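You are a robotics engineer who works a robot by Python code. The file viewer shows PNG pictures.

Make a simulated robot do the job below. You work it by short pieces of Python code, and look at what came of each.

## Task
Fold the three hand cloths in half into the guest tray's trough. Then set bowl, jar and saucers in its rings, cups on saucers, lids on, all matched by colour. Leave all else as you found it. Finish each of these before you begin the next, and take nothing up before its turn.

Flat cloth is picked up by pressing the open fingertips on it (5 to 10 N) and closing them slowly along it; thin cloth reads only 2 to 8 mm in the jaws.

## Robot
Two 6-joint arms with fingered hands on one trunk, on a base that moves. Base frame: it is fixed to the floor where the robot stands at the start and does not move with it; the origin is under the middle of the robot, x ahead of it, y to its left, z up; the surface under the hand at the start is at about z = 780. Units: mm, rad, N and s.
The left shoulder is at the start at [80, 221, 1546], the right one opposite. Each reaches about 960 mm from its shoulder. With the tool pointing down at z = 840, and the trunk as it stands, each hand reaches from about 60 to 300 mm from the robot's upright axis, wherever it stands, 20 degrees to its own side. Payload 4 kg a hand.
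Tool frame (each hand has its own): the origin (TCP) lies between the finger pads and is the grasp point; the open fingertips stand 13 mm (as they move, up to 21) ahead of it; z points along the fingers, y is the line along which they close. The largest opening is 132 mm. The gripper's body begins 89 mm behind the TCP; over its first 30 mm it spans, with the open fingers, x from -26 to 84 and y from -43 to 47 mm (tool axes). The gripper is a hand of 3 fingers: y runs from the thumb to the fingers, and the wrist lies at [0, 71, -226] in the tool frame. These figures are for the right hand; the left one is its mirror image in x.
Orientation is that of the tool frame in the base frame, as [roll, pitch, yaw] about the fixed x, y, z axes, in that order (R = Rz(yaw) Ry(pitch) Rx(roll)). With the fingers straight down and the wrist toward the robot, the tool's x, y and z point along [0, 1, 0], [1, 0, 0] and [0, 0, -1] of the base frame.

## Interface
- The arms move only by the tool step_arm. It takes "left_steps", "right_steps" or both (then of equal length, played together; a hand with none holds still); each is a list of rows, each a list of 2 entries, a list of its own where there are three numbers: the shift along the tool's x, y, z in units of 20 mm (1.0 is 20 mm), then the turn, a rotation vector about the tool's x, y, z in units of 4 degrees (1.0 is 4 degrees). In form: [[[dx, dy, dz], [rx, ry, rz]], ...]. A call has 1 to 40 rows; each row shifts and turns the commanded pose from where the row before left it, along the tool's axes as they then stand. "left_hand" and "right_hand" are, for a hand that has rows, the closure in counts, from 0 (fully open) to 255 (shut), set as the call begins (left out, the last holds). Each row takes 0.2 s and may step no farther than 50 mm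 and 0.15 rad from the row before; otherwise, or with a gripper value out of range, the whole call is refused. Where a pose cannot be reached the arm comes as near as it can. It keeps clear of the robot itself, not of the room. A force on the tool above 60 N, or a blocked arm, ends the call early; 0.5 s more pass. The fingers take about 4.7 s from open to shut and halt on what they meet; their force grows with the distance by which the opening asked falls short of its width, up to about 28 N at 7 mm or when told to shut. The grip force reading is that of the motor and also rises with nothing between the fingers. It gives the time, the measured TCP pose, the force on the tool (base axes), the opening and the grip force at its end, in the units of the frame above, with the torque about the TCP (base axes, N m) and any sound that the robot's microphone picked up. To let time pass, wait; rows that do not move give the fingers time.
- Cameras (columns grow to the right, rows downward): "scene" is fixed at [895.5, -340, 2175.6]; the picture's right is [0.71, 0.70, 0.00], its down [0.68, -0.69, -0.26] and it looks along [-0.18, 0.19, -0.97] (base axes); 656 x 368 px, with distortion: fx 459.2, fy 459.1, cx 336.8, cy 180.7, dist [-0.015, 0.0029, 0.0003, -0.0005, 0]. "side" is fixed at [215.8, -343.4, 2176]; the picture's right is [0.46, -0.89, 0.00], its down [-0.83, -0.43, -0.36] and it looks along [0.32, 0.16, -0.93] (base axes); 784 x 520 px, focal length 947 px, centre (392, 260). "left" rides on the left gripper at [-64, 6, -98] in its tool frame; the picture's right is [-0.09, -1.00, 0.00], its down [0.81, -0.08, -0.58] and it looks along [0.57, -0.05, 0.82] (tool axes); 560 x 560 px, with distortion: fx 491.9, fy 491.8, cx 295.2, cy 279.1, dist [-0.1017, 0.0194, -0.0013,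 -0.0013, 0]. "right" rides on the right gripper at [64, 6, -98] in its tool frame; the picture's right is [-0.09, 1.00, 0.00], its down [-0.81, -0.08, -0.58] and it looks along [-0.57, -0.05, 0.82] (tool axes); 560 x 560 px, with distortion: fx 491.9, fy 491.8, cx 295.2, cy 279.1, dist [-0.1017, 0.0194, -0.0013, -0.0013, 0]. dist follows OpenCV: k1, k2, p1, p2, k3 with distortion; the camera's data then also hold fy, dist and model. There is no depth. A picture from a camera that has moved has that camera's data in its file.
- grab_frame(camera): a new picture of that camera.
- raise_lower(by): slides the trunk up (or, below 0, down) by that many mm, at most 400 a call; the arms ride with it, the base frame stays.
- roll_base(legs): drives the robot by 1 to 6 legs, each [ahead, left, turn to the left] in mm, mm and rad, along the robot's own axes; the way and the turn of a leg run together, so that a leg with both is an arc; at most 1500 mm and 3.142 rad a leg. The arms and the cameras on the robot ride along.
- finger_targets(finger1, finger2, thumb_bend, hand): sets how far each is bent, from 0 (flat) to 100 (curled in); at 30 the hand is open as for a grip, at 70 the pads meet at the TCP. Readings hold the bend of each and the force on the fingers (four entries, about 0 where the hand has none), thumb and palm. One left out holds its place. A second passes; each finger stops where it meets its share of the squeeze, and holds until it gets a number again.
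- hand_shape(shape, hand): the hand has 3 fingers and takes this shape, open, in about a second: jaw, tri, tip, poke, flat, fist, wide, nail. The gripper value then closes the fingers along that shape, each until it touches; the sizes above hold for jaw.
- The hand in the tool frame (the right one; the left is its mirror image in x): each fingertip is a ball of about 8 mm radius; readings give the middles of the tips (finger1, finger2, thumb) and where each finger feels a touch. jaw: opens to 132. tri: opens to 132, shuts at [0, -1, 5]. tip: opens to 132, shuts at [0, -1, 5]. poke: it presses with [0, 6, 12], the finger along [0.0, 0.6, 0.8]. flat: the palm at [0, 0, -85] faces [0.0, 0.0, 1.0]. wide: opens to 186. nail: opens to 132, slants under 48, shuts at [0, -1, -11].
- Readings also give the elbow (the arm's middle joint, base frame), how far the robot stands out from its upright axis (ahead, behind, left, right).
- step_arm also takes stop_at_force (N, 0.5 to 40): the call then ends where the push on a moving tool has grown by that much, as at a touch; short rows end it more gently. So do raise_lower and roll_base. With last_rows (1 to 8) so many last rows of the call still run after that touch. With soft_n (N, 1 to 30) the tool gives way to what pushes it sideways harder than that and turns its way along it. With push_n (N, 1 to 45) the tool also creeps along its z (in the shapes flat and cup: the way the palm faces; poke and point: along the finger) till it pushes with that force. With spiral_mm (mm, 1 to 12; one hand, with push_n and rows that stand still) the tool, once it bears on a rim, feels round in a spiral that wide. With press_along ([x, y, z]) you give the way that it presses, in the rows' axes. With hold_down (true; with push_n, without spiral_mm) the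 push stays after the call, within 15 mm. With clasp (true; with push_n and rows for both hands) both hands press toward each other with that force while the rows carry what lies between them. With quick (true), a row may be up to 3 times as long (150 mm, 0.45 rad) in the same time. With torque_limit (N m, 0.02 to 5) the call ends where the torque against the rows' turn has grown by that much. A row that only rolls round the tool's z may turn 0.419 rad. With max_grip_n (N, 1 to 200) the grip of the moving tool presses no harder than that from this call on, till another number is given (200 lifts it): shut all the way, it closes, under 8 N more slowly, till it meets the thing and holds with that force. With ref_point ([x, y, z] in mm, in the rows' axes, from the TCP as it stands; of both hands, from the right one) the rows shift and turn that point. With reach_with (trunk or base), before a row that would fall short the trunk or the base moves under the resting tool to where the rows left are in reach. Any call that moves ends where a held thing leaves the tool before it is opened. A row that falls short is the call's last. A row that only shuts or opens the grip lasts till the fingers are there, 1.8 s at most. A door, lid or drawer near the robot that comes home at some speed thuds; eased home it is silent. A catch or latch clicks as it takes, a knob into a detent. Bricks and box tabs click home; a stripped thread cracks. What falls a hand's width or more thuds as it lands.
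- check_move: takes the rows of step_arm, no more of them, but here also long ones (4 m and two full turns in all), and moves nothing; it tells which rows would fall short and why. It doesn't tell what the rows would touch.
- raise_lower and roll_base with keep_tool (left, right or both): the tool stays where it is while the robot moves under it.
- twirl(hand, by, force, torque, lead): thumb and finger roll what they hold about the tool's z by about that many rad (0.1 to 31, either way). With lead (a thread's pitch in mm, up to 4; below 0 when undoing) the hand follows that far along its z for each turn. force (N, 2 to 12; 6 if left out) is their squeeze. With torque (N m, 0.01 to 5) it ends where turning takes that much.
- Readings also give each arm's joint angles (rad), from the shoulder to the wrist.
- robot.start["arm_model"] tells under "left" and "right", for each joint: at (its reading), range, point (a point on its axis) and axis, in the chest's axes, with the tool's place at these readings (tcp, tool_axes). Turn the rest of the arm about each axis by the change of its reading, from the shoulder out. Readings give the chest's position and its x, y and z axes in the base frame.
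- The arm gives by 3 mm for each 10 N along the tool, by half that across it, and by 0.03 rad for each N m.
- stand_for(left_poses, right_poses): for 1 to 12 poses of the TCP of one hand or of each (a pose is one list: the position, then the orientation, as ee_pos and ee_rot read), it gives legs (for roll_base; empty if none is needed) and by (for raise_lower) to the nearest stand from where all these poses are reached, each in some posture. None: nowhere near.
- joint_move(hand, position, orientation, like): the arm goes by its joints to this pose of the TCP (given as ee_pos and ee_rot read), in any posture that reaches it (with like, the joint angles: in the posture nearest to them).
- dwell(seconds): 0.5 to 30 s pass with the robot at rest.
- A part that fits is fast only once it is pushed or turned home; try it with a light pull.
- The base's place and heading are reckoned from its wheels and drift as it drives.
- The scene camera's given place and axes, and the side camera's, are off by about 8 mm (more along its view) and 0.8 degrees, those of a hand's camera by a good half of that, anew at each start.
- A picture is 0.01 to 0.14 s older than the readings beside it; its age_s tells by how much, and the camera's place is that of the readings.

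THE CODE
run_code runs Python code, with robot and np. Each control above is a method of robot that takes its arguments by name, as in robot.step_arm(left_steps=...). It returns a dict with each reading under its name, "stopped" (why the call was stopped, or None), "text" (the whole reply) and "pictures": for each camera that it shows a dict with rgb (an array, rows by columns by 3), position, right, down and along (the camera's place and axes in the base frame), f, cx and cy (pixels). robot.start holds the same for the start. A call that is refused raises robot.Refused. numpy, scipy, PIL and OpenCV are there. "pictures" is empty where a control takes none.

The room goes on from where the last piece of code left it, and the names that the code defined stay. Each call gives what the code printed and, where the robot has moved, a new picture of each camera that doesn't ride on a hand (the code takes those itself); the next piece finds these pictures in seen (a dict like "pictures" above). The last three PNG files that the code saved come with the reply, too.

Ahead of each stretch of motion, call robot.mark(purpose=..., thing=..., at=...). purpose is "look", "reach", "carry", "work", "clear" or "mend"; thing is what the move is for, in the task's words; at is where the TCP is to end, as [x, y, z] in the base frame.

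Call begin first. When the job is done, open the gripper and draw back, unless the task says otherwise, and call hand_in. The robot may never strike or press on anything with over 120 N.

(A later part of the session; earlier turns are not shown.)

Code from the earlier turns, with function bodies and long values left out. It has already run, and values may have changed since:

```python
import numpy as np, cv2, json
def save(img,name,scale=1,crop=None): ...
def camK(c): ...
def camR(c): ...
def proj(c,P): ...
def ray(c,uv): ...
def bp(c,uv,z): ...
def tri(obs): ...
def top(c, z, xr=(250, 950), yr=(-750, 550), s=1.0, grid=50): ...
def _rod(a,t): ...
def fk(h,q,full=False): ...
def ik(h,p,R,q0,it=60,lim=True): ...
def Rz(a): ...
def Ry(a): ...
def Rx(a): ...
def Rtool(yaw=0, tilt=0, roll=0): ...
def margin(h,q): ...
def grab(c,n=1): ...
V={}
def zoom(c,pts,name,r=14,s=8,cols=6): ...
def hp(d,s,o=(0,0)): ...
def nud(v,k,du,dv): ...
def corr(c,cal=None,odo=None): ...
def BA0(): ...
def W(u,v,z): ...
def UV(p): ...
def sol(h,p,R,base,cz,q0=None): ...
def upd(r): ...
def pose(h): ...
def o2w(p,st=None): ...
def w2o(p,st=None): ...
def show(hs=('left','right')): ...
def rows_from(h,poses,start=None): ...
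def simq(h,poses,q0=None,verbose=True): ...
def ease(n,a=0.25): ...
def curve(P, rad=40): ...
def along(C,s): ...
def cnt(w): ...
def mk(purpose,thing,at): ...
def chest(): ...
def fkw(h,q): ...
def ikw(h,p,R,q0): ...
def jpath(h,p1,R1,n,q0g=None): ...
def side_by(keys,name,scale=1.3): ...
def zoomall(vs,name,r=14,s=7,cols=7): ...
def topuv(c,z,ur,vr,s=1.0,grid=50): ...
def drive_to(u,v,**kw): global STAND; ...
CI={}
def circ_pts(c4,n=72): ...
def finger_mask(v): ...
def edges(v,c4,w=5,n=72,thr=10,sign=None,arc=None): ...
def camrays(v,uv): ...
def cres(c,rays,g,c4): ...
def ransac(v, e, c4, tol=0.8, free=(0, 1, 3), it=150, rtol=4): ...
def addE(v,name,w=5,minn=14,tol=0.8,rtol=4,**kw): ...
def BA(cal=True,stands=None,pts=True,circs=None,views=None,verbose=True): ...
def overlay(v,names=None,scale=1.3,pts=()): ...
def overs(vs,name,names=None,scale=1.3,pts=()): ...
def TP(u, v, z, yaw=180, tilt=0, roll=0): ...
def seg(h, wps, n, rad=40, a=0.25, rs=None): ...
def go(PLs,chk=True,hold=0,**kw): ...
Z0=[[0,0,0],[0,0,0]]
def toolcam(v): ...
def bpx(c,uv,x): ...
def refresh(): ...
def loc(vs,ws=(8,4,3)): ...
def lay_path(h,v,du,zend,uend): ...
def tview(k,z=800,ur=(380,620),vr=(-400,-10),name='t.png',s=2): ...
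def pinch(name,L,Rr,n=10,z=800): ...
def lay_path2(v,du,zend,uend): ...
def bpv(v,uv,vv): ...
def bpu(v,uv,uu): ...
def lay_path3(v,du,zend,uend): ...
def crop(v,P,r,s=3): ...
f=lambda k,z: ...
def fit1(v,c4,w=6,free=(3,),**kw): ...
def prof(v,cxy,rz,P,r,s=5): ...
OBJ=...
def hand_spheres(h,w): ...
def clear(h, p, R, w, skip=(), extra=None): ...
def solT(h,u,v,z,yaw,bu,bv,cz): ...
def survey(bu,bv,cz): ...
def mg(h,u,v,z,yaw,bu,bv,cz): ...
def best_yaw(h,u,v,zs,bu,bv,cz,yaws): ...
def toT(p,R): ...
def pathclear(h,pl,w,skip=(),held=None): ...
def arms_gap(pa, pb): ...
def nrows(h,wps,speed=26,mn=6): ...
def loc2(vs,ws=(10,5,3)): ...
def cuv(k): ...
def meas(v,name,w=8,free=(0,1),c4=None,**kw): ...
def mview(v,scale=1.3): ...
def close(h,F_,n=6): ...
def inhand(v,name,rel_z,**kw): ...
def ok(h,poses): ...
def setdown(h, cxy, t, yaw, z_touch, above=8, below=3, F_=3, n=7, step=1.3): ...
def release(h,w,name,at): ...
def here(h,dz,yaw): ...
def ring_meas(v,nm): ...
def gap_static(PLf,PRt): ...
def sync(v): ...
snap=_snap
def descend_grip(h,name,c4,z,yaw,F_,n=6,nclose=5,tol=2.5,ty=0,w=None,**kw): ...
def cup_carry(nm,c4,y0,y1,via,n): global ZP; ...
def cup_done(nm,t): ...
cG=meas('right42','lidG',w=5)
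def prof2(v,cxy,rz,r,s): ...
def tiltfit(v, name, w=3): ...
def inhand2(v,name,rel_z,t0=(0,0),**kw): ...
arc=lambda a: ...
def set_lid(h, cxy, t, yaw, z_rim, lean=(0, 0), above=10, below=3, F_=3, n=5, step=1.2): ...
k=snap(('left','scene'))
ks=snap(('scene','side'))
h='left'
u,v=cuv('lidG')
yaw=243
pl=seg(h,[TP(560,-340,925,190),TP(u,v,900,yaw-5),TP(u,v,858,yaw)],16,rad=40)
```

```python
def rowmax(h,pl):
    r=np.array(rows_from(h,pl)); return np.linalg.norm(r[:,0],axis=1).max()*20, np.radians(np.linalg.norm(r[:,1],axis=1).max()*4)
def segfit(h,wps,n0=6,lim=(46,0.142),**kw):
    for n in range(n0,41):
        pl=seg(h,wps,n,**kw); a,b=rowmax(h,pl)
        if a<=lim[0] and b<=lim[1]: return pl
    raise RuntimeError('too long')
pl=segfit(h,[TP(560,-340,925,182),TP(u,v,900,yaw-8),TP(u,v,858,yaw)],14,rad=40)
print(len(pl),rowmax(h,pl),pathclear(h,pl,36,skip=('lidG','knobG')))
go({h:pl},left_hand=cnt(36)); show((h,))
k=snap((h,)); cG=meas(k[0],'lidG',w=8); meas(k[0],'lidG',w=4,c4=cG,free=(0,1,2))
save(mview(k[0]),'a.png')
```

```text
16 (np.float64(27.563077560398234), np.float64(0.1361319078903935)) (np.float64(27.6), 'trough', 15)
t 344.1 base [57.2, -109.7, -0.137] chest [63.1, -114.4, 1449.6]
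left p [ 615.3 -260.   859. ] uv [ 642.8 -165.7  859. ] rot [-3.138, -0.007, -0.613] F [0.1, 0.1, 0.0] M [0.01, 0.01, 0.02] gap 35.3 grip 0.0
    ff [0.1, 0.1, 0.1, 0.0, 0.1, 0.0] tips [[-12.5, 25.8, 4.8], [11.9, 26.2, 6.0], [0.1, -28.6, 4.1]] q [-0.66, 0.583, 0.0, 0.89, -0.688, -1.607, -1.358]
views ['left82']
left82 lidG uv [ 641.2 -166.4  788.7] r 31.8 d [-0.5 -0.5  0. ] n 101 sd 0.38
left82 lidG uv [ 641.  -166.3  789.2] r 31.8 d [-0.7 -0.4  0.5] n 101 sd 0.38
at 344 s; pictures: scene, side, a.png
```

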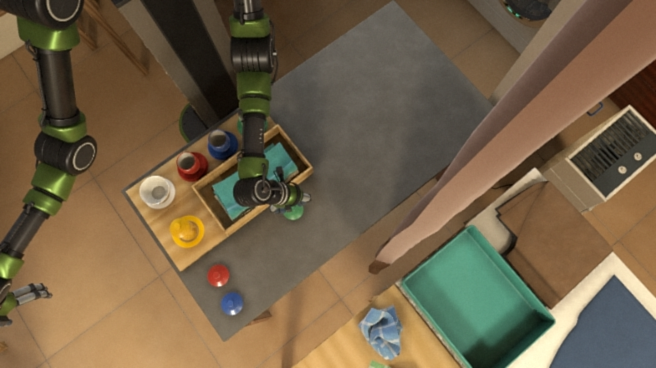

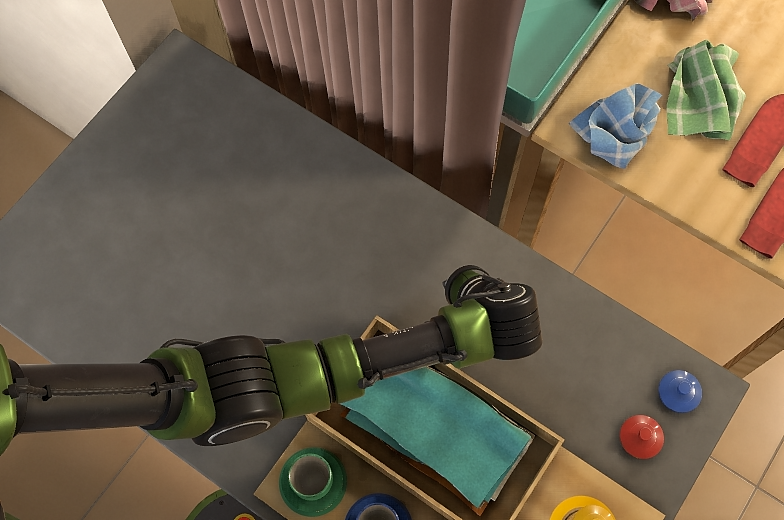

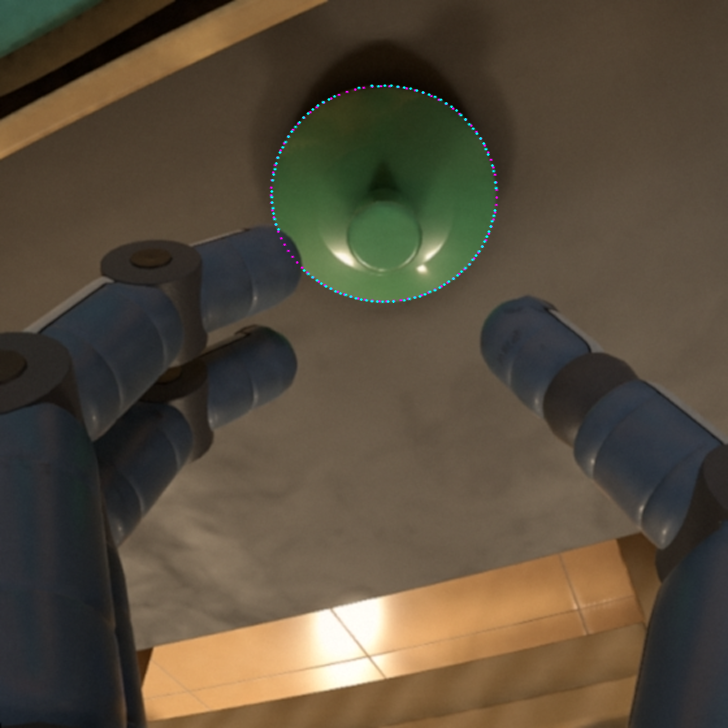

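```python
descend_grip(h,'lidG',cG,811.7,yaw,6,n=6,ty=-0.5,nclose=8)
k=snap((h,)); tG=inhand2(k[0],'lidG',-23.5,thr=2.5,w=4); tiltfit(k[0],'lidG')
save(mview(k[0]),'a.png')
```

```text
views ['left83']
left83 lidG uv [ 640.9 -166.4  788.7] r 31.8 d [-0.8 -0.5  0. ] n 62 sd 0.31
off [-0.2  0.6] z 811.3 F [-0.1, 0.4, 0.0]
t 349.0 base [57.2, -109.7, -0.137] chest [62.8, -114.5, 1449.6]
left p [ 613.5 -262.   812.4] uv [ 641.3 -167.9  812.4] rot [3.136, 0.007, -0.613] F [0.6, 0.4, 2.4] M [-0.18, 0.14, 0.02] gap 5.8 grip 6.4
    ff [4.0, 6.2, 0.0, 0.0, 7.7, 0.0] tips [[-12.4, 9.4, 4.7], [12.5, 9.1, 5.3], [-0.2, -15.4, 4.5]] q [-0.66, 0.67, 0.0, 0.593, -0.682, -1.454, -1.236]
views ['left84']
left84 lidG uv [ 639.7 -167.4  790.8] r 31.8 d [-2.  -1.4  2.1] n 61 sd 0.37
   in tool [-1.6  0.1 21.6]
   tilt deg [-0.2  0. ] centre [ 639.7 -167.4  790.7] sd 0.36
at 349 s; pictures: scene, side, a.png
```

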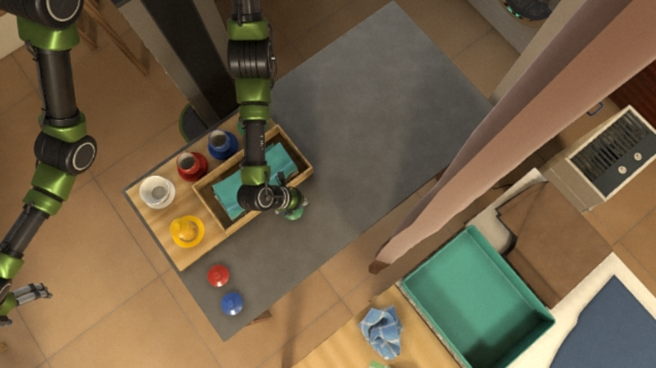

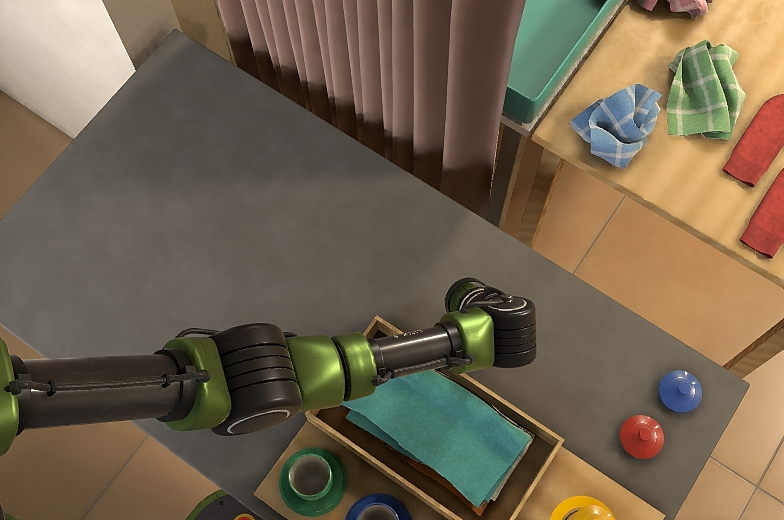

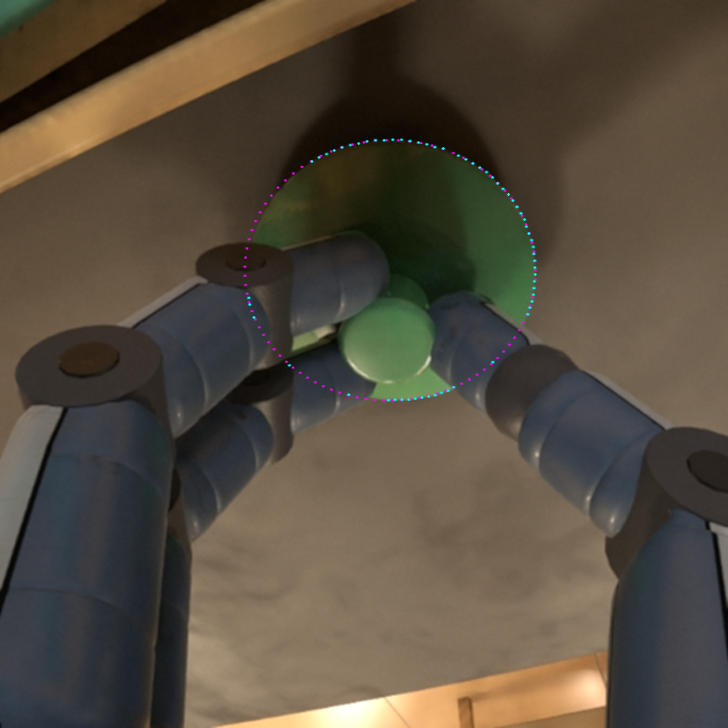

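```python
ug,vg=338.3,-104.4
for yw in (150,160,170,180,190,200):
    wps=[here(h,60,yaw),TP(590,-157,920,yaw-12),TP(ug+15,vg-3,920,yw+3),TP(ug,vg,905,yw)]
    pl=segfit(h,wps,14,rad=35)
    pl2=[TP(ug,vg,z,yw) for z in (890,876,900,925)]
    print(yw,len(pl),ok(h,pl+pl2),pathclear(h,pl[1:],16,skip=('lidG','knobG','cupG'),held=(32,33)),pathclear(h,pl2,34,skip=('lidG','knobG','cupG')))
    simq(h,pl+pl2)
```

```text
150 20 ok (np.float64(15.2), 'trough', 3) (np.float64(47.8), 'trough', 1)
left worst 0.0 margins [0.9 0.7 0.3 2.2 0.3 0.3] maxdq 0.16 qend [-1.  -0.4  2.3 -0.3 -1.2 -2.7]
160 17 ok (np.float64(15.1), 'trough', 2) (np.float64(46.2), 'trough', 1)
left worst 0.0 margins [0.8 0.8 0.3 2.2 0.3 0.5] maxdq 0.19 qend [-1.  -0.4  2.2 -0.4 -1.3 -2.5]
170 15 ok (np.float64(17.6), 'trough', 2) (np.float64(45.3), 'trough', 1)
left worst 0.0 margins [0.8 0.8 0.3 2.2 0.3 0.7] maxdq 0.22 qend [-1.1 -0.3  2.2 -0.5 -1.4 -2.3]
180 14 ok (np.float64(18.2), 'trough', 1) (np.float64(45.0), 'trough', 1)
left worst 0.0 margins [0.8 0.8 0.4 2.2 0.3 0.9] maxdq 0.24 qend [-1.1 -0.3  2.2 -0.6 -1.5 -2.1]
190 14 ok (np.float64(18.2), 'trough', 1) (np.float64(45.3), 'trough', 1)
left worst 0.0 margins [0.8 0.8 0.4 2.2 0.3 1. ] maxdq 0.24 qend [-1.1 -0.3  2.2 -0.7 -1.6 -2. ]
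200 14 ok (np.float64(18.2), 'trough', 1) (np.float64(46.2), 'trough', 1)
left worst 0.0 margins [0.7 0.9 0.4 2.2 0.2 1.1] maxdq 0.24 qend [-1.1 -0.3  2.2 -0.7 -1.8 -1.9]
at 349 s; pictures: scene, side
```

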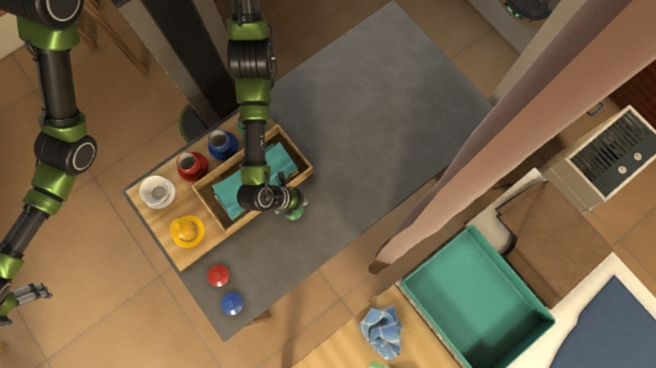

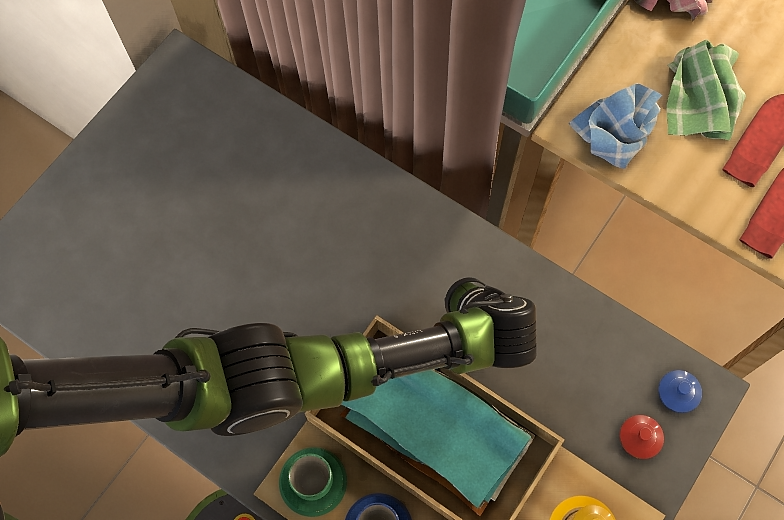

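```python
k=snap(('side',)); meas(k[0],'cupG',w=4); meas(k[0],'sauG',w=4)
yw=175
mk('carry','green lid',TP(ug,vg,877,yw)[0])
wps=[here(h,95,yaw-2),TP(570,-152,925,yaw-15),TP(ug+15,vg-3,925,yw+3),TP(ug+1,vg,912,yw)]
pl=segfit(h,wps,20,rad=35)
print(len(pl),pathclear(h,pl[1:],16,skip=('lidG','knobG','cupG'),held=(32,33)))
r=go({h:pl}); show((h,))
k=snap((h,)); tG=inhand2(k[0],'lidG',-22.5,thr=2.5,w=4); tf=tiltfit(k[0],'lidG')
for nm in ('cupG','sauG','roG'):
    try: meas(k[0],nm,w=4,thr=3)
    except Exception as e: print(nm,e)
save(mview(k[0]),'a.png')
```

```text
views ['side85']
side85 cupG uv [ 341.6 -104.   854.8] r 26.8 d [4.1 0.3 0. ] n 94 sd 0.45
side85 sauG uv [ 340.2 -101.2  804.3] r 43.8 d [1.4 2.8 0. ] n 77 sd 0.43
20 (np.float64(21.7), 'trough', 0)
t 354.0 base [57.2, -109.7, -0.137] chest [61.7, -113.2, 1449.6]
left p [ 322.9 -154.7  910.2] uv [ 338.4 -103.   910.2] rot [-3.135, 0.002, -1.803] F [0.1, 0.3, -0.7] M [-0.05, -0.02, -0.01] gap 6.4 grip 5.8
    ff [4.5, 4.0, 0.1, 0.1, 8.0, 0.0] tips [[-12.4, 9.4, 4.7], [12.1, 8.2, 4.7], [-0.2, -15.4, 4.5]] q [-1.096, -0.351, 0.0, 2.182, -0.586, -1.429, -2.173]
views ['left86']
left86 lidG uv [ 338.6 -102.1  889.2] r 31.8 d [-303.2   63.9  100.5] n 59 sd 0.37
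   in tool [-0.9  0.1 21. ]
   tilt deg [-0.2  0.1] centre [ 338.6 -102.1  889. ] sd 0.37
left86 cupG uv [ 338.7 -104.8  854.8] r 26.8 d [ 1.1 -0.5  0. ] n 32 sd 0.6
left86 sauG uv [ 338.  -104.1  804.3] r 43.8 d [-0.9 -0.1  0. ] n 61 sd 0.32
left86 roG uv [ 338.  -104.1  792. ] r 48.8 d [-0.9 -0.1  0. ] n 73 sd 0.43
at 354 s; pictures: scene, side, a.png
```

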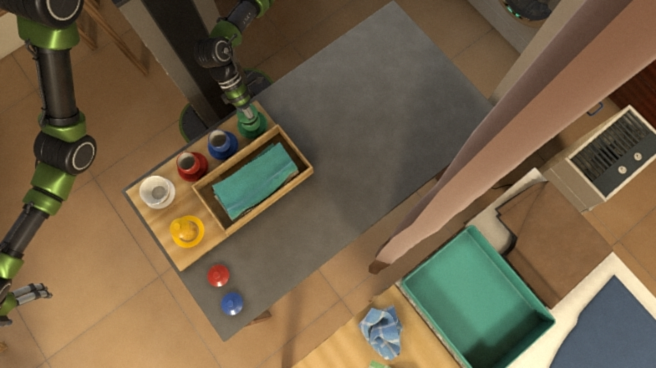

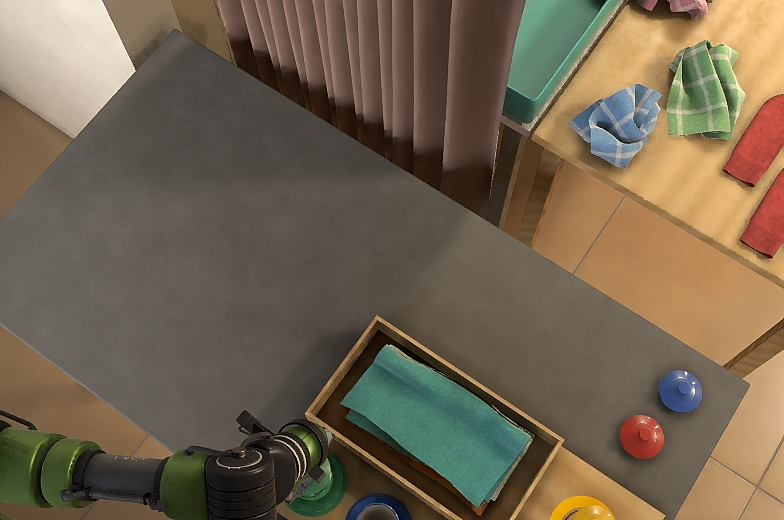

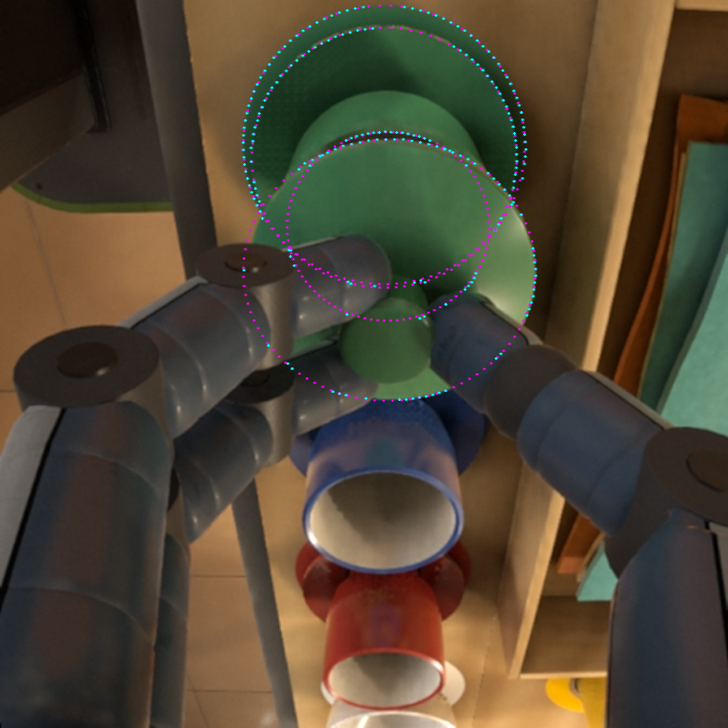

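```python
for nm in ('cupB','cupR'):
    try: meas(k[0],nm,w=4,thr=3)
    except Exception as e: print(nm,e)
r=set_lid(h,W(338.4,-104.6,0),tG,yw,856,lean=(0,0),above=11,below=3,F_=3)
print(r['stopped'], r['text'][:400])
k=snap((h,)); t2=inhand2(k[0],'lidG',-21.5,thr=2.5,w=4); tf=tiltfit(k[0],'lidG')
for nm in ('sauG','roG'):
    try: meas(k[0],nm,w=4,thr=3)
    except Exception as e: print(nm,e)
save(mview(k[0]),'a.png')
```

```text
left86 cupB uv [ 337.3 -219.2  854.8] r 26.8 d [0.1 0.4 0. ] n 114 sd 0.23
left86 cupR uv [ 338.  -333.7  854.8] r 26.8 d [-0.   1.9  0. ] n 99 sd 0.36
err [ 0.6 -0.6 -0.6]
STOPPED: stopped in row 10 (left hand): the force on the tool changed by as much as was asked; the commanded pose now lies on the row's line, as far along as the tool got
t 357.9 base [57.2, -109.7, -0.137] chest [61.7, -113.2, 1449.6]
left p [ 322.2 -157.9  881. ] uv [ 338.2 -106.2  881. ] rot [3.14, -0.003, -1.801] F [0.0, 0.8, 0.6] M [-0.08, 0.04, 0.0] gap 6.3 grip 5.8
    ff [6.0, 5.7, 0.0, 0.1, 6.0, 0.0] tips [[-12.4, 9.4, 4.7], [11.8, 8.4, 4.6], [-0.2, -15.4, 4.5]] q [-1.094, -0.351, 0.0, 2.098, -0.585, -1.361, -2.126]
rim at [ 338.1 -105.4  860. ]
stopped in row 10 (left hand): the force on the tool changed by as much as was asked; the commanded pose now lies on the row's line, as far along as the tool got time_s: 357.9
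left_ee_pos: [322.2, -157.9, 881.0]
left_ee_rot: [3.14, -0.003, -1.801]
left_wrist_force: [0.0, 0.8, 0.6]
left_moment: [-0.08, 0.04, 0.0]
left_finger_gap: 6.3
left_gripper_force: 5.8
left_shape: tri
left_bend: [70.0, 70.0, 67.0]
left_finger forces: [6.0, 5.7, 0.0, 0.1, 6.0, 0.0]
left_fingertips: [[-12.4, 9.4, 4.7], [11.8, 8.4, 4.6], [-0.2, -15.4, 4.5]]
left_touch: [[-6.6, 5.3, 8.0], 
views ['left87']
left87 lidG uv [ 337.5 -106.2  860.9] r 31.8 d [-304.2   59.7   72.2] n 52 sd 0.38
   in tool [-0.1  0.6 20.1]
   tilt deg [ 0.2 -0.1] centre [ 337.5 -106.2  861. ] sd 0.37
left87 sauG uv [ 338.  -104.2  804.3] r 43.8 d [-0.9 -0.2  0. ] n 67 sd 0.47
left87 roG uv [ 337.9 -104.1  792. ] r 48.8 d [-0.9 -0.1  0. ] n 71 sd 0.39
at 358 s; pictures: scene, side, a.png
```

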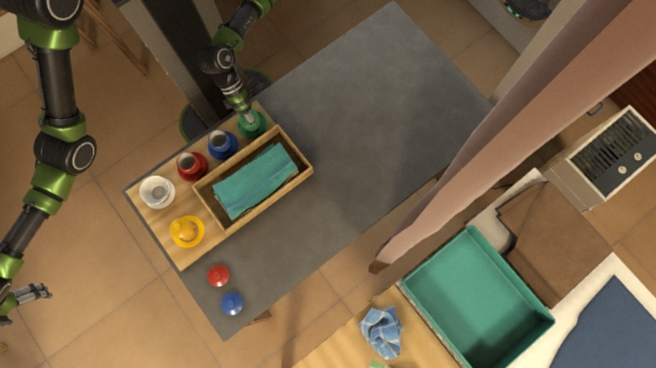

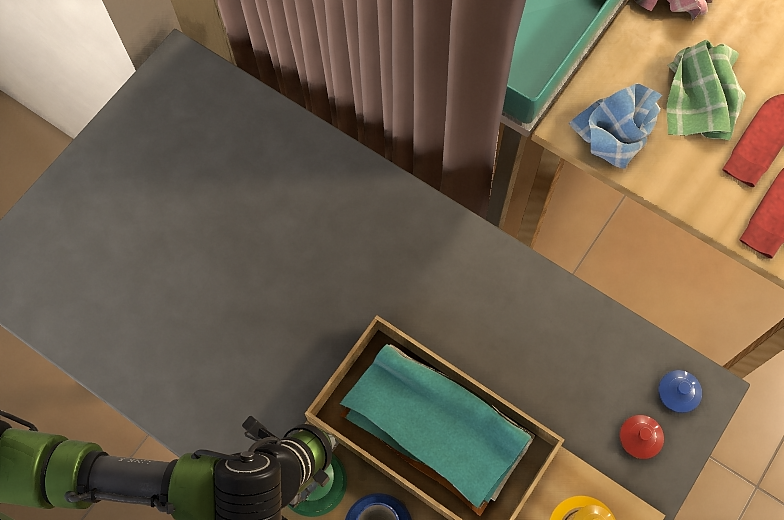

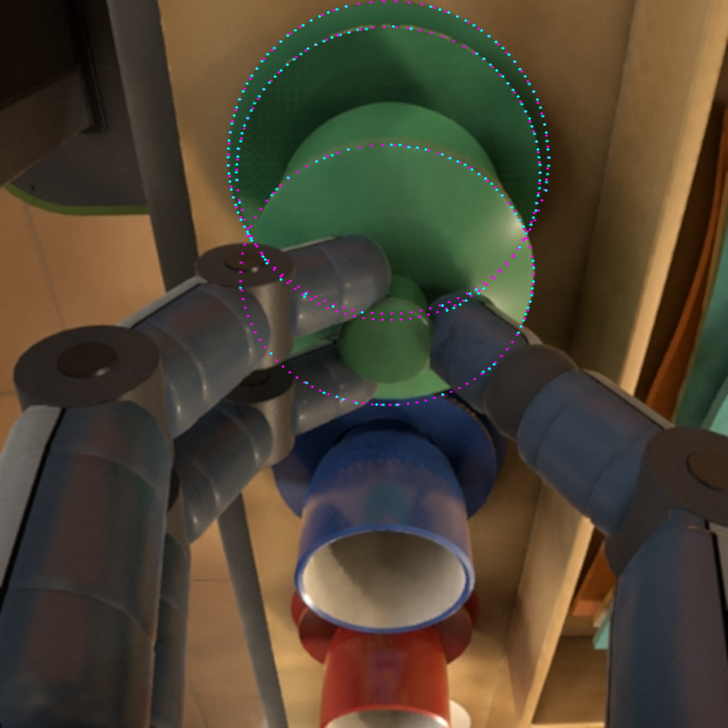

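```python
mk('work','green lid',TP(ug,vg,879,yw)[0])
r=upd(robot.step_arm(left_steps=[Z0]*6,push_n=7)); show((h,)); print(r['stopped']); print([l for l in r['text'].split('\n') if 'sound' in l or 'push' in l or 'mean' in l])
k=snap((h,)); t2=inhand2(k[0],'lidG',-21.,thr=2.5,w=4); tf=tiltfit(k[0],'lidG')
save(mview(k[0]),'a.png')
```

```text
t 359.2 base [57.2, -109.7, -0.137] chest [61.3, -113.1, 1449.6]
left p [ 322.2 -157.4  880.2] uv [ 338.1 -105.7  880.2] rot [3.138, -0.005, -1.801] F [-0.1, 0.0, 6.0] M [-0.04, 0.14, 0.02] gap 6.6 grip 5.8
    ff [8.0, 8.4, 0.0, 0.0, 8.0, 0.0] tips [[-12.4, 9.4, 4.7], [12.1, 8.3, 5.7], [-0.2, -15.4, 4.5]] q [-1.091, -0.353, 0.0, 2.096, -0.581, -1.356, -2.126]
None
['left_mean force: [-0.04, 0.52, 4.93]', 'right_mean force: [0.23, -0.24, -0.12]']
views ['left88']
left88 lidG uv [ 338.4 -106.4  857.2] r 31.8 d [-303.3   59.5   68.6] n 61 sd 0.36
   in tool [ 0.5 -0.4 23. ]
   tilt deg [-0.1 -0.4] centre [ 338.4 -106.3  857.5] sd 0.33
at 359 s; pictures: scene, side, a.png
```

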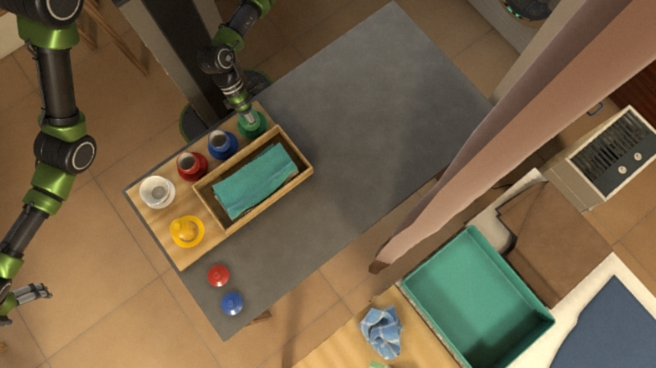

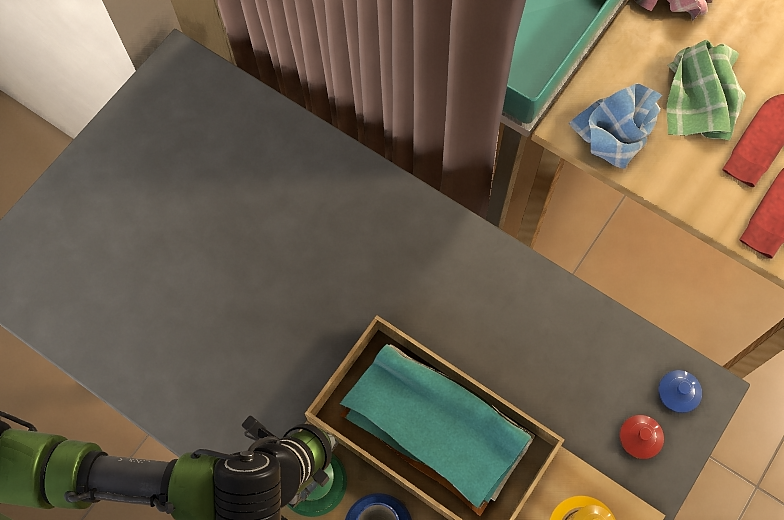

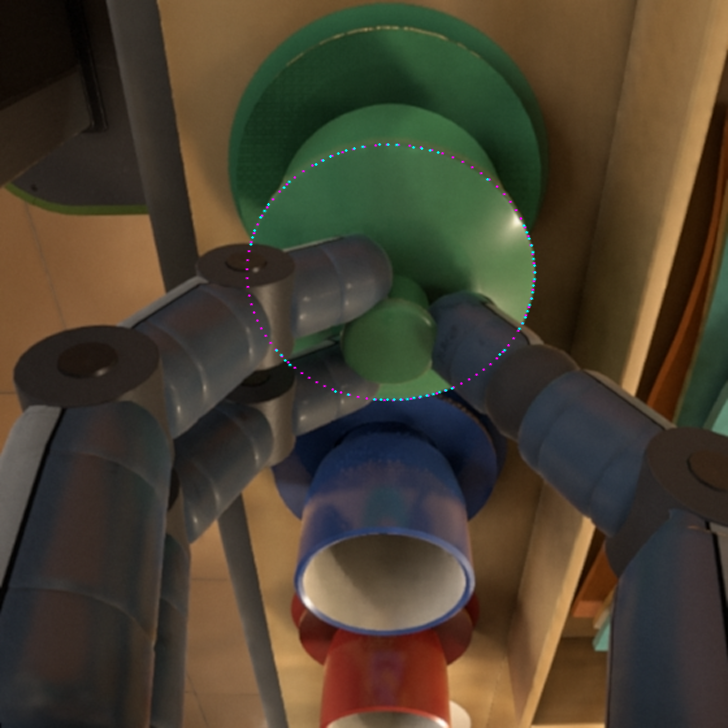

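```python
release(h,34,'green lid',TP(ug,vg,925,yw)[0])
go({h:seg(h,[here(h,45,yw)],5,a=0.4)}); show((h,))
k=snap((h,'side')); c=meas(k[0],'lidG',c4=np.r_[W(338.3,-105,857.3),31.8],free=(0,1,2),thr=2.5,w=4); tf=tiltfit(k[0],'lidG')
for nm in ('sauG','roG','cupB','cupR'):
    try: meas(k[0],nm,w=4,thr=3)
    except Exception as e: print(nm,e)
save(mview(k[0]),'a.png')
```

```text
t 361.8 base [57.2, -109.7, -0.137] chest [61.7, -113.2, 1449.6]
left p [ 322.3 -157.5  880. ] uv [ 338.2 -105.8  880. ] rot [3.142, -0.003, -1.801] F [0.0, 0.2, -0.4] M [-0.03, -0.04, 0.01] gap 34.2 grip 0.0
    ff [0.0, 0.1, 0.0, 0.1, 0.0, 0.1] tips [[-11.4, 24.9, 4.2], [12.1, 25.3, 5.2], [1.0, -26.5, 4.1]] q [-1.094, -0.353, 0.0, 2.096, -0.586, -1.356, -2.122]
t 363.3 base [57.2, -109.7, -0.137] chest [61.7, -113.2, 1449.6]
left p [ 322.2 -157.1  922.2] uv [ 338.1 -105.4  922.2] rot [3.142, -0.003, -1.801] F [0.1, 0.6, -1.0] M [-0.11, -0.01, -0.01] gap 34.2 grip 0.1
    ff [0.1, 0.1, 0.1, 0.0, 0.0, 0.0] tips [[-11.4, 24.9, 4.2], [12.1, 25.3, 5.2], [1.0, -26.5, 4.1]] q [-1.094, -0.34, 0.0, 2.21, -0.576, -1.463, -2.194]
views ['left89', 'side89']
left89 lidG uv [ 338.  -106.1  857.4] r 31.8 d [-303.7   59.8   68.7] n 81 sd 0.3
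   tilt deg [-0.5  0.5] centre [ 337.9 -106.2  857.1] sd 0.28
left89 sauG uv [ 338.  -104.1  804.3] r 43.8 d [-0.8 -0.1  0. ] n 56 sd 0.37
left89 roG uv [ 338.  -104.1  792. ] r 48.8 d [-0.9 -0.1  0. ] n 62 sd 0.46
left89 cupB uv [ 337.3 -219.4  854.8] r 26.8 d [0.1 0.2 0. ] n 112 sd 0.27
left89 cupR uv [ 338.  -334.1  854.8] r 26.8 d [-0.1  1.6  0. ] n 105 sd 0.39
at 363 s; pictures: scene, side, a.png
```

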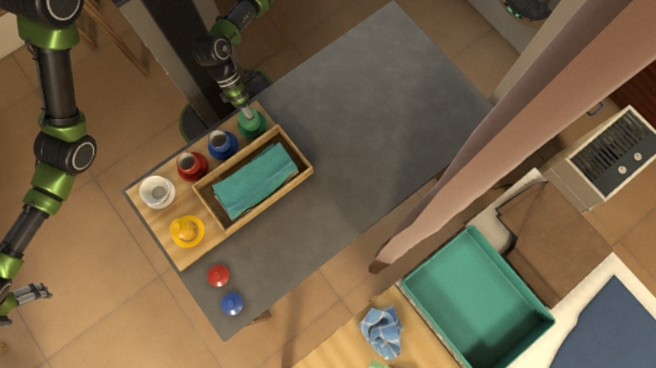

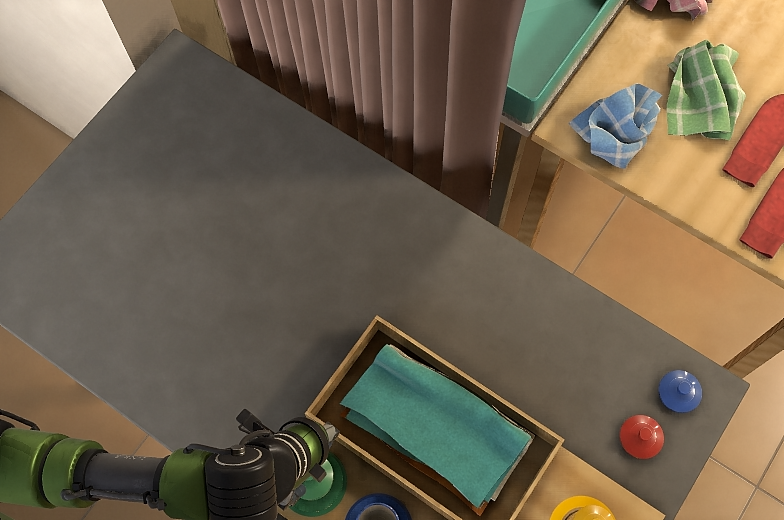

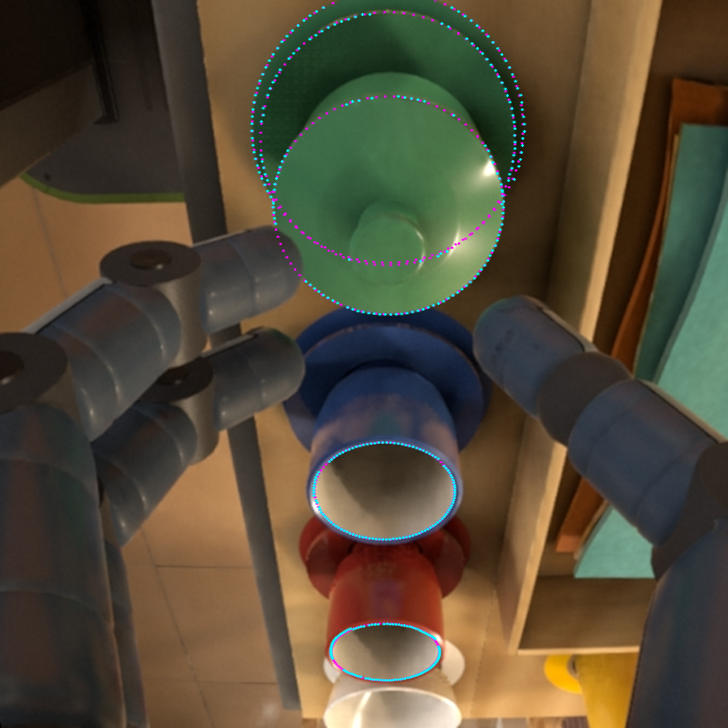

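```python
CI['lidG']=np.r_[W(338,-106,857.3),31.8]; OBJ['lidG']=[338,-106,32,868]; OBJ['knobG']=[338,-106,10,882]
ub,vb=cuv('lidB')
plL=seg('left',[TP(345,-60,945,176),TP(400,130,950,185)],16,rad=40)
print(ok('left',plL),rowmax('left',plL),pathclear('left',plL,34)); simq('left',plL)
for yb in (110,120,130,140,150):
    plR=seg('right',[TP(ub-25,vb-35,915,yb-3),TP(ub,vb,858,yb)],16,rad=40)
    p2=[TP(ub,vb,z,yb) for z in (835,812,860,925)]
    print(yb,ok('right',plR+p2),rowmax('right',plR),pathclear('right',plR+p2,36,skip=('lidB','knobB')),arms_gap(plL,plR)); simq('right',plR+p2)
    p3=[TP(ub+(337.5-ub)*s,vb+(-219.4-vb)*s,925,yb) for s in np.linspace(0,1,14)]+[TP(337.5,-219.4,z,yb) for z in (900,878)]
    print('    carry',ok('right',plR+p2+p3),arms_gap(plL+[plL[-1]]*20,plR+p2+p3)); simq('right',plR+p2+p3)
```

```text
left hand would fall short: row 16 (row 16: joint 6 at its end (1 is at the shoulder); short by 7.0 mm and 0.0 rad; the last pose  (np.float64(19.121384333416035), np.float64(0.015263611168745044)) (np.float64(32.6), 'knobG', 0)
left worst 10.6 margins [0.8 0.6 0.1 2.3 0.5 0. ] maxdq 0.1 qend [ 0.  -0.5  2.4 -0.1 -1.2 -3. ]
110 ok (np.float64(41.373661857531246), np.float64(0.02365251972746101)) (np.float64(32.0), 'lidR', 17) 232
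right worst 0.0 margins [0.8 1.4 0.4 2.1 0.7 0.4] maxdq 0.39 qend [ 0.2  0.6  1.  -0.6 -1.3 -2. ]
    carry right hand would fall short: row 34, 35, 36 (row 34: joint 5 at its end (1 is at the shoulder); short by 28.0 mm and 0.0 rad; no c 158
right worst 25.4 margins [0.8 0.8 0.3 2.1 0.  0.4] maxdq 0.39 qend [-0.8 -0.4  2.1 -0.7 -2.  -1.3]
120 ok (np.float64(41.37366185753126), np.float64(0.037285819404960716)) (np.float64(28.5), 'lidR', 17) 232
right worst 0.0 margins [0.8 1.5 0.5 2.2 0.8 0.4] maxdq 0.3 qend [ 0.2  0.6  1.1 -0.6 -1.2 -2.2]
    carry right hand would fall short: row 34, 35, 36 (row 34: the arm would meet the other arm; short by 24.0 mm and 0.0 rad; no clear post 164
right worst 0.0 margins [0.8 0.7 0.3 2.1 0.  0.4] maxdq 0.3 qend [-0.8 -0.4  2.1 -0.7 -1.9 -1.4]
130 ok (np.float64(41.373661857531246), np.float64(0.0527975956056249)) (np.float64(25.7), 'lidR', 17) 232
right worst 0.0 margins [0.8 1.5 0.6 2.3 0.8 0.4] maxdq 0.26 qend [ 0.2  0.5  1.2 -0.5 -1.2 -2.4]
    carry right hand would fall short: row 34, 35, 36 (row 34: the arm would meet the other arm; short by 20.0 mm and 0.0 rad; the last pose 172
right worst 0.0 margins [0.8 0.7 0.3 2.1 0.1 0.4] maxdq 0.26 qend [-0.8 -0.5  2.2 -0.7 -1.8 -1.6]
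140 ok (np.float64(41.373661857531246), np.float64(0.06831004256181003)) (np.float64(23.7), 'lidR', 17) 232
right worst 0.0 margins [0.8 1.5 0.7 2.4 0.8 0.4] maxdq 0.24 qend [ 0.2  0.5  1.2 -0.4 -1.1 -2.6]
    carry right hand would fall short: row 34, 35, 36 (row 34: the arm would meet the other arm; short by 10.0 mm and 0.0 rad; the last pose 182
right worst 0.0 margins [0.8 0.7 0.2 2.2 0.3 0.4] maxdq 0.24 qend [-0.8 -0.5  2.2 -0.7 -1.6 -1.7]
150 ok (np.float64(41.373661857531246), np.float64(0.08382278759317757)) (np.float64(23.1), 'lidR', 17) 232
right worst 0.0 margins [0.8 1.5 0.7 2.5 0.9 0.2] maxdq 0.23 qend [ 0.2  0.5  1.2 -0.2 -1.1 -2.8]
    carry ok 193
right worst 0.0 margins [0.8 0.6 0.2 2.2 0.4 0.2] maxdq 0.23 qend [-0.8 -0.5  2.2 -0.7 -1.5 -1.8]
at 363 s; pictures: scene, side
```

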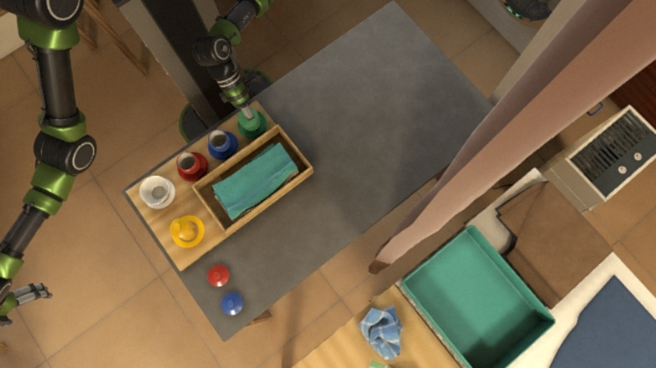

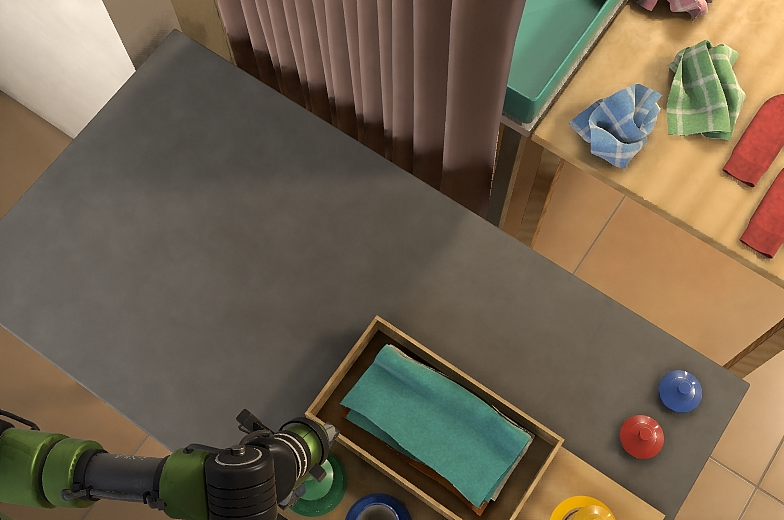

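```python
yb=135; h='right'
plL=seg('left',[TP(350,-55,945,182),TP(450,190,950,220)],16,rad=40)
plR=seg('right',[TP(ub-25,vb-35,915,yb-3),TP(ub,vb,858,yb)],16,rad=40)
print(ok('left',plL),rowmax('left',plL),pathclear('left',plL,34),ok('right',plR),rowmax('right',plR)); simq('left',plL)
mk('reach','blue lid',TP(ub,vb,812,yb)[0])
go({'left':plL,'right':plR},right_hand=cnt(36)); show(('left','right'))
k=snap((h,'left')); cB=meas(k[0],'lidB',w=8); meas(k[0],'lidB',w=4,c4=cB,free=(0,1,2))
try: meas(k[0],'lidR',w=6)
except Exception as e: print(e)
save(mview(k[0]),'a.png'); save(V[k[1]]['rgb'],'b.png',1.3)
```

```text
ok (np.float64(24.699456242104443), np.float64(0.062123912007900385)) (np.float64(32.6), 'knobG', 0) ok (np.float64(41.373661857531246), np.float64(0.06055376747933969))
left worst 0.0 margins [0.8 0.7 0.2 2.3 0.5 0.4] maxdq 0.11 qend [ 0.1 -0.3  2.3 -0.4 -1.4 -2.6]
t 367.8 base [57.2, -109.7, -0.137] chest [63.0, -111.5, 1449.6]
left p [474.4 120.7 950.4] uv [449.3 191.1 950.4] rot [3.14, 0.002, -1.014] F [-0.8, -0.2, -0.5] M [0.04, -0.16, 0.0] gap 34.3 grip 0.2
    ff [0.0, 0.0, 0.0, 0.0, 0.0, 0.0] tips [[-11.4, 24.9, 4.2], [12.1, 25.3, 5.2], [1.0, -26.5, 4.1]] q [0.087, -0.339, 0.0, 2.295, -0.384, -1.37, -2.569]
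right p [ 684.7 -581.1  857.9] uv [ 757.1 -473.7  857.9] rot [-3.14, -0.002, -2.499] F [0.2, -0.5, 0.5] M [0.1, 0.03, -0.02] gap 35.3 grip 0.0
    ff [0.0, 0.0, 0.1, 0.0, 0.1, 0.0] tips [[11.9, 24.7, 5.3], [-12.5, 26.2, 6.0], [-0.4, -27.2, 3.9]] q [0.192, 0.534, 0.0, 0.967, -0.464, -0.946, -2.377]
views ['right90', 'left90']
right90 lidB uv [ 756.1 -474.3  788.6] r 31.8 d [-0.2 -1.3  0. ] n 106 sd 0.3
right90 lidB uv [ 756.  -474.5  789. ] r 31.8 d [-0.3 -1.5  0.4] n 106 sd 0.3
right90 lidR uv [ 664.8 -460.4  788.6] r 31.8 d [-0.  -1.1  0. ] n 31 sd 0.37
at 368 s; pictures: scene, side, a.png, b.png
```

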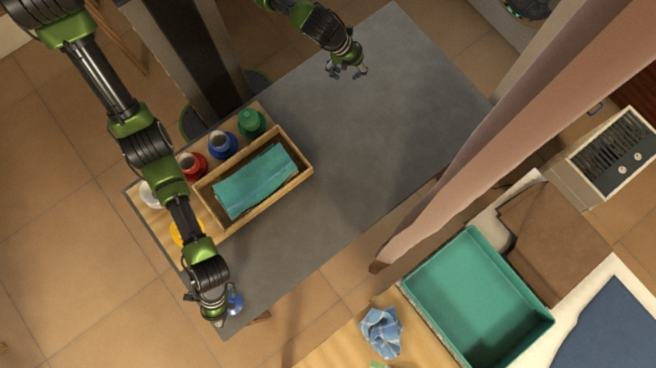

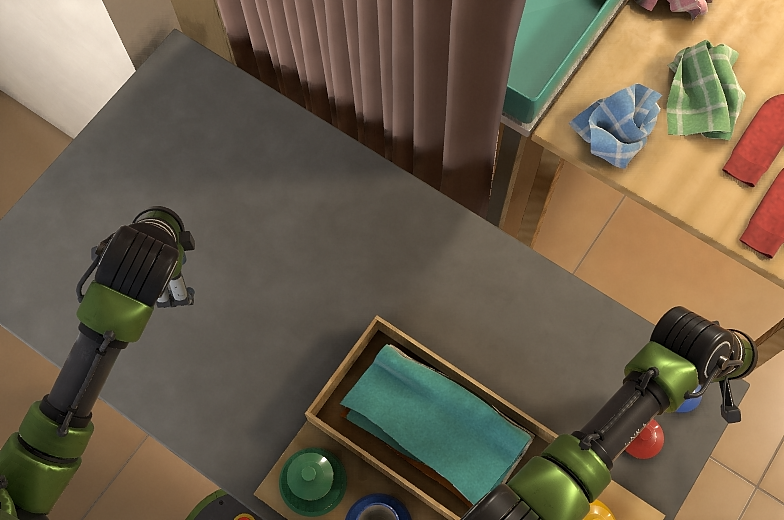

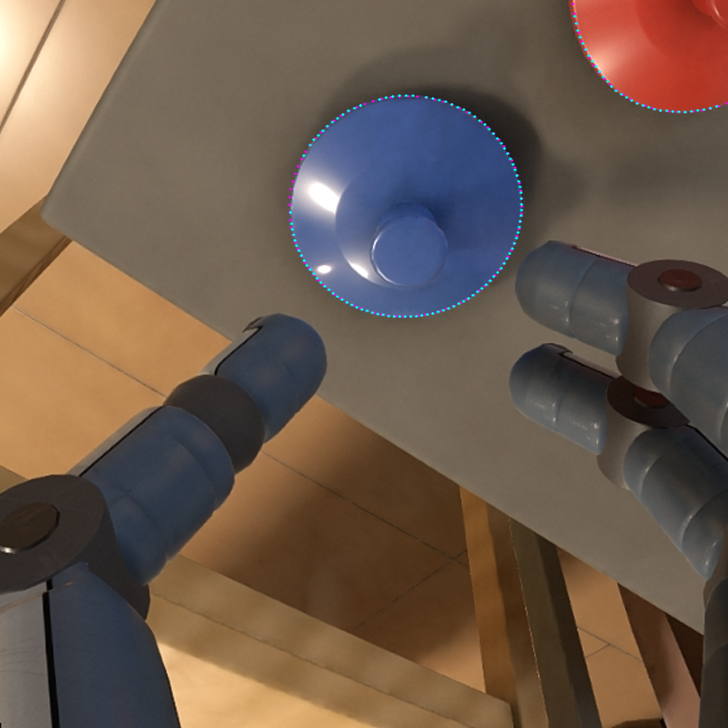

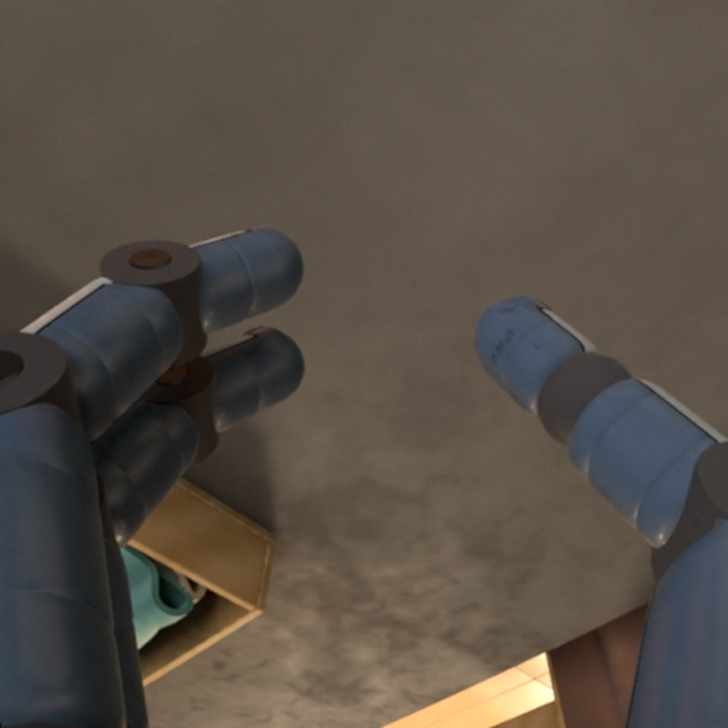

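```python
descend_grip(h,'lidB',cB,811.9,yb,6,n=6,ty=0,nclose=8)
k=snap((h,)); tB=inhand2(k[0],'lidB',-23.,thr=2.5,w=4); tiltfit(k[0],'lidB')
save(mview(k[0]),'a.png')
```

```text
views ['right91']
right91 lidB uv [ 755.9 -474.6  788.6] r 31.8 d [-0.5 -1.5  0. ] n 60 sd 0.32
off [-0.2 -0.7] z 812.0 F [-0.1, -0.2, 0.0]
t 372.5 base [57.2, -109.7, -0.137] chest [63.0, -111.4, 1449.6]
right p [ 683.3 -581.1  812.4] uv [ 755.7 -473.9  812.4] rot [-3.141, -0.002, -2.499] F [-0.2, 0.5, 1.4] M [0.07, 0.02, 0.01] gap 6.9 grip 4.3
    ff [1.5, 5.3, 0.1, 0.0, 4.5, 0.0] tips [[11.8, 11.0, 4.4], [-11.3, 9.9, 5.6], [-0.1, -14.3, 3.8]] q [0.192, 0.583, 0.0, 0.747, -0.531, -0.796, -2.274]
views ['right92']
right92 lidB uv [ 754.2 -473.7  789.4] r 31.8 d [-2.1 -0.7  0.8] n 70 sd 0.38
   in tool [ 0.9  1.2 23. ]
   tilt deg [-0.9  0.3] centre [ 754.2 -473.5  789.1] sd 0.3
at 373 s; pictures: scene, side, a.png
```

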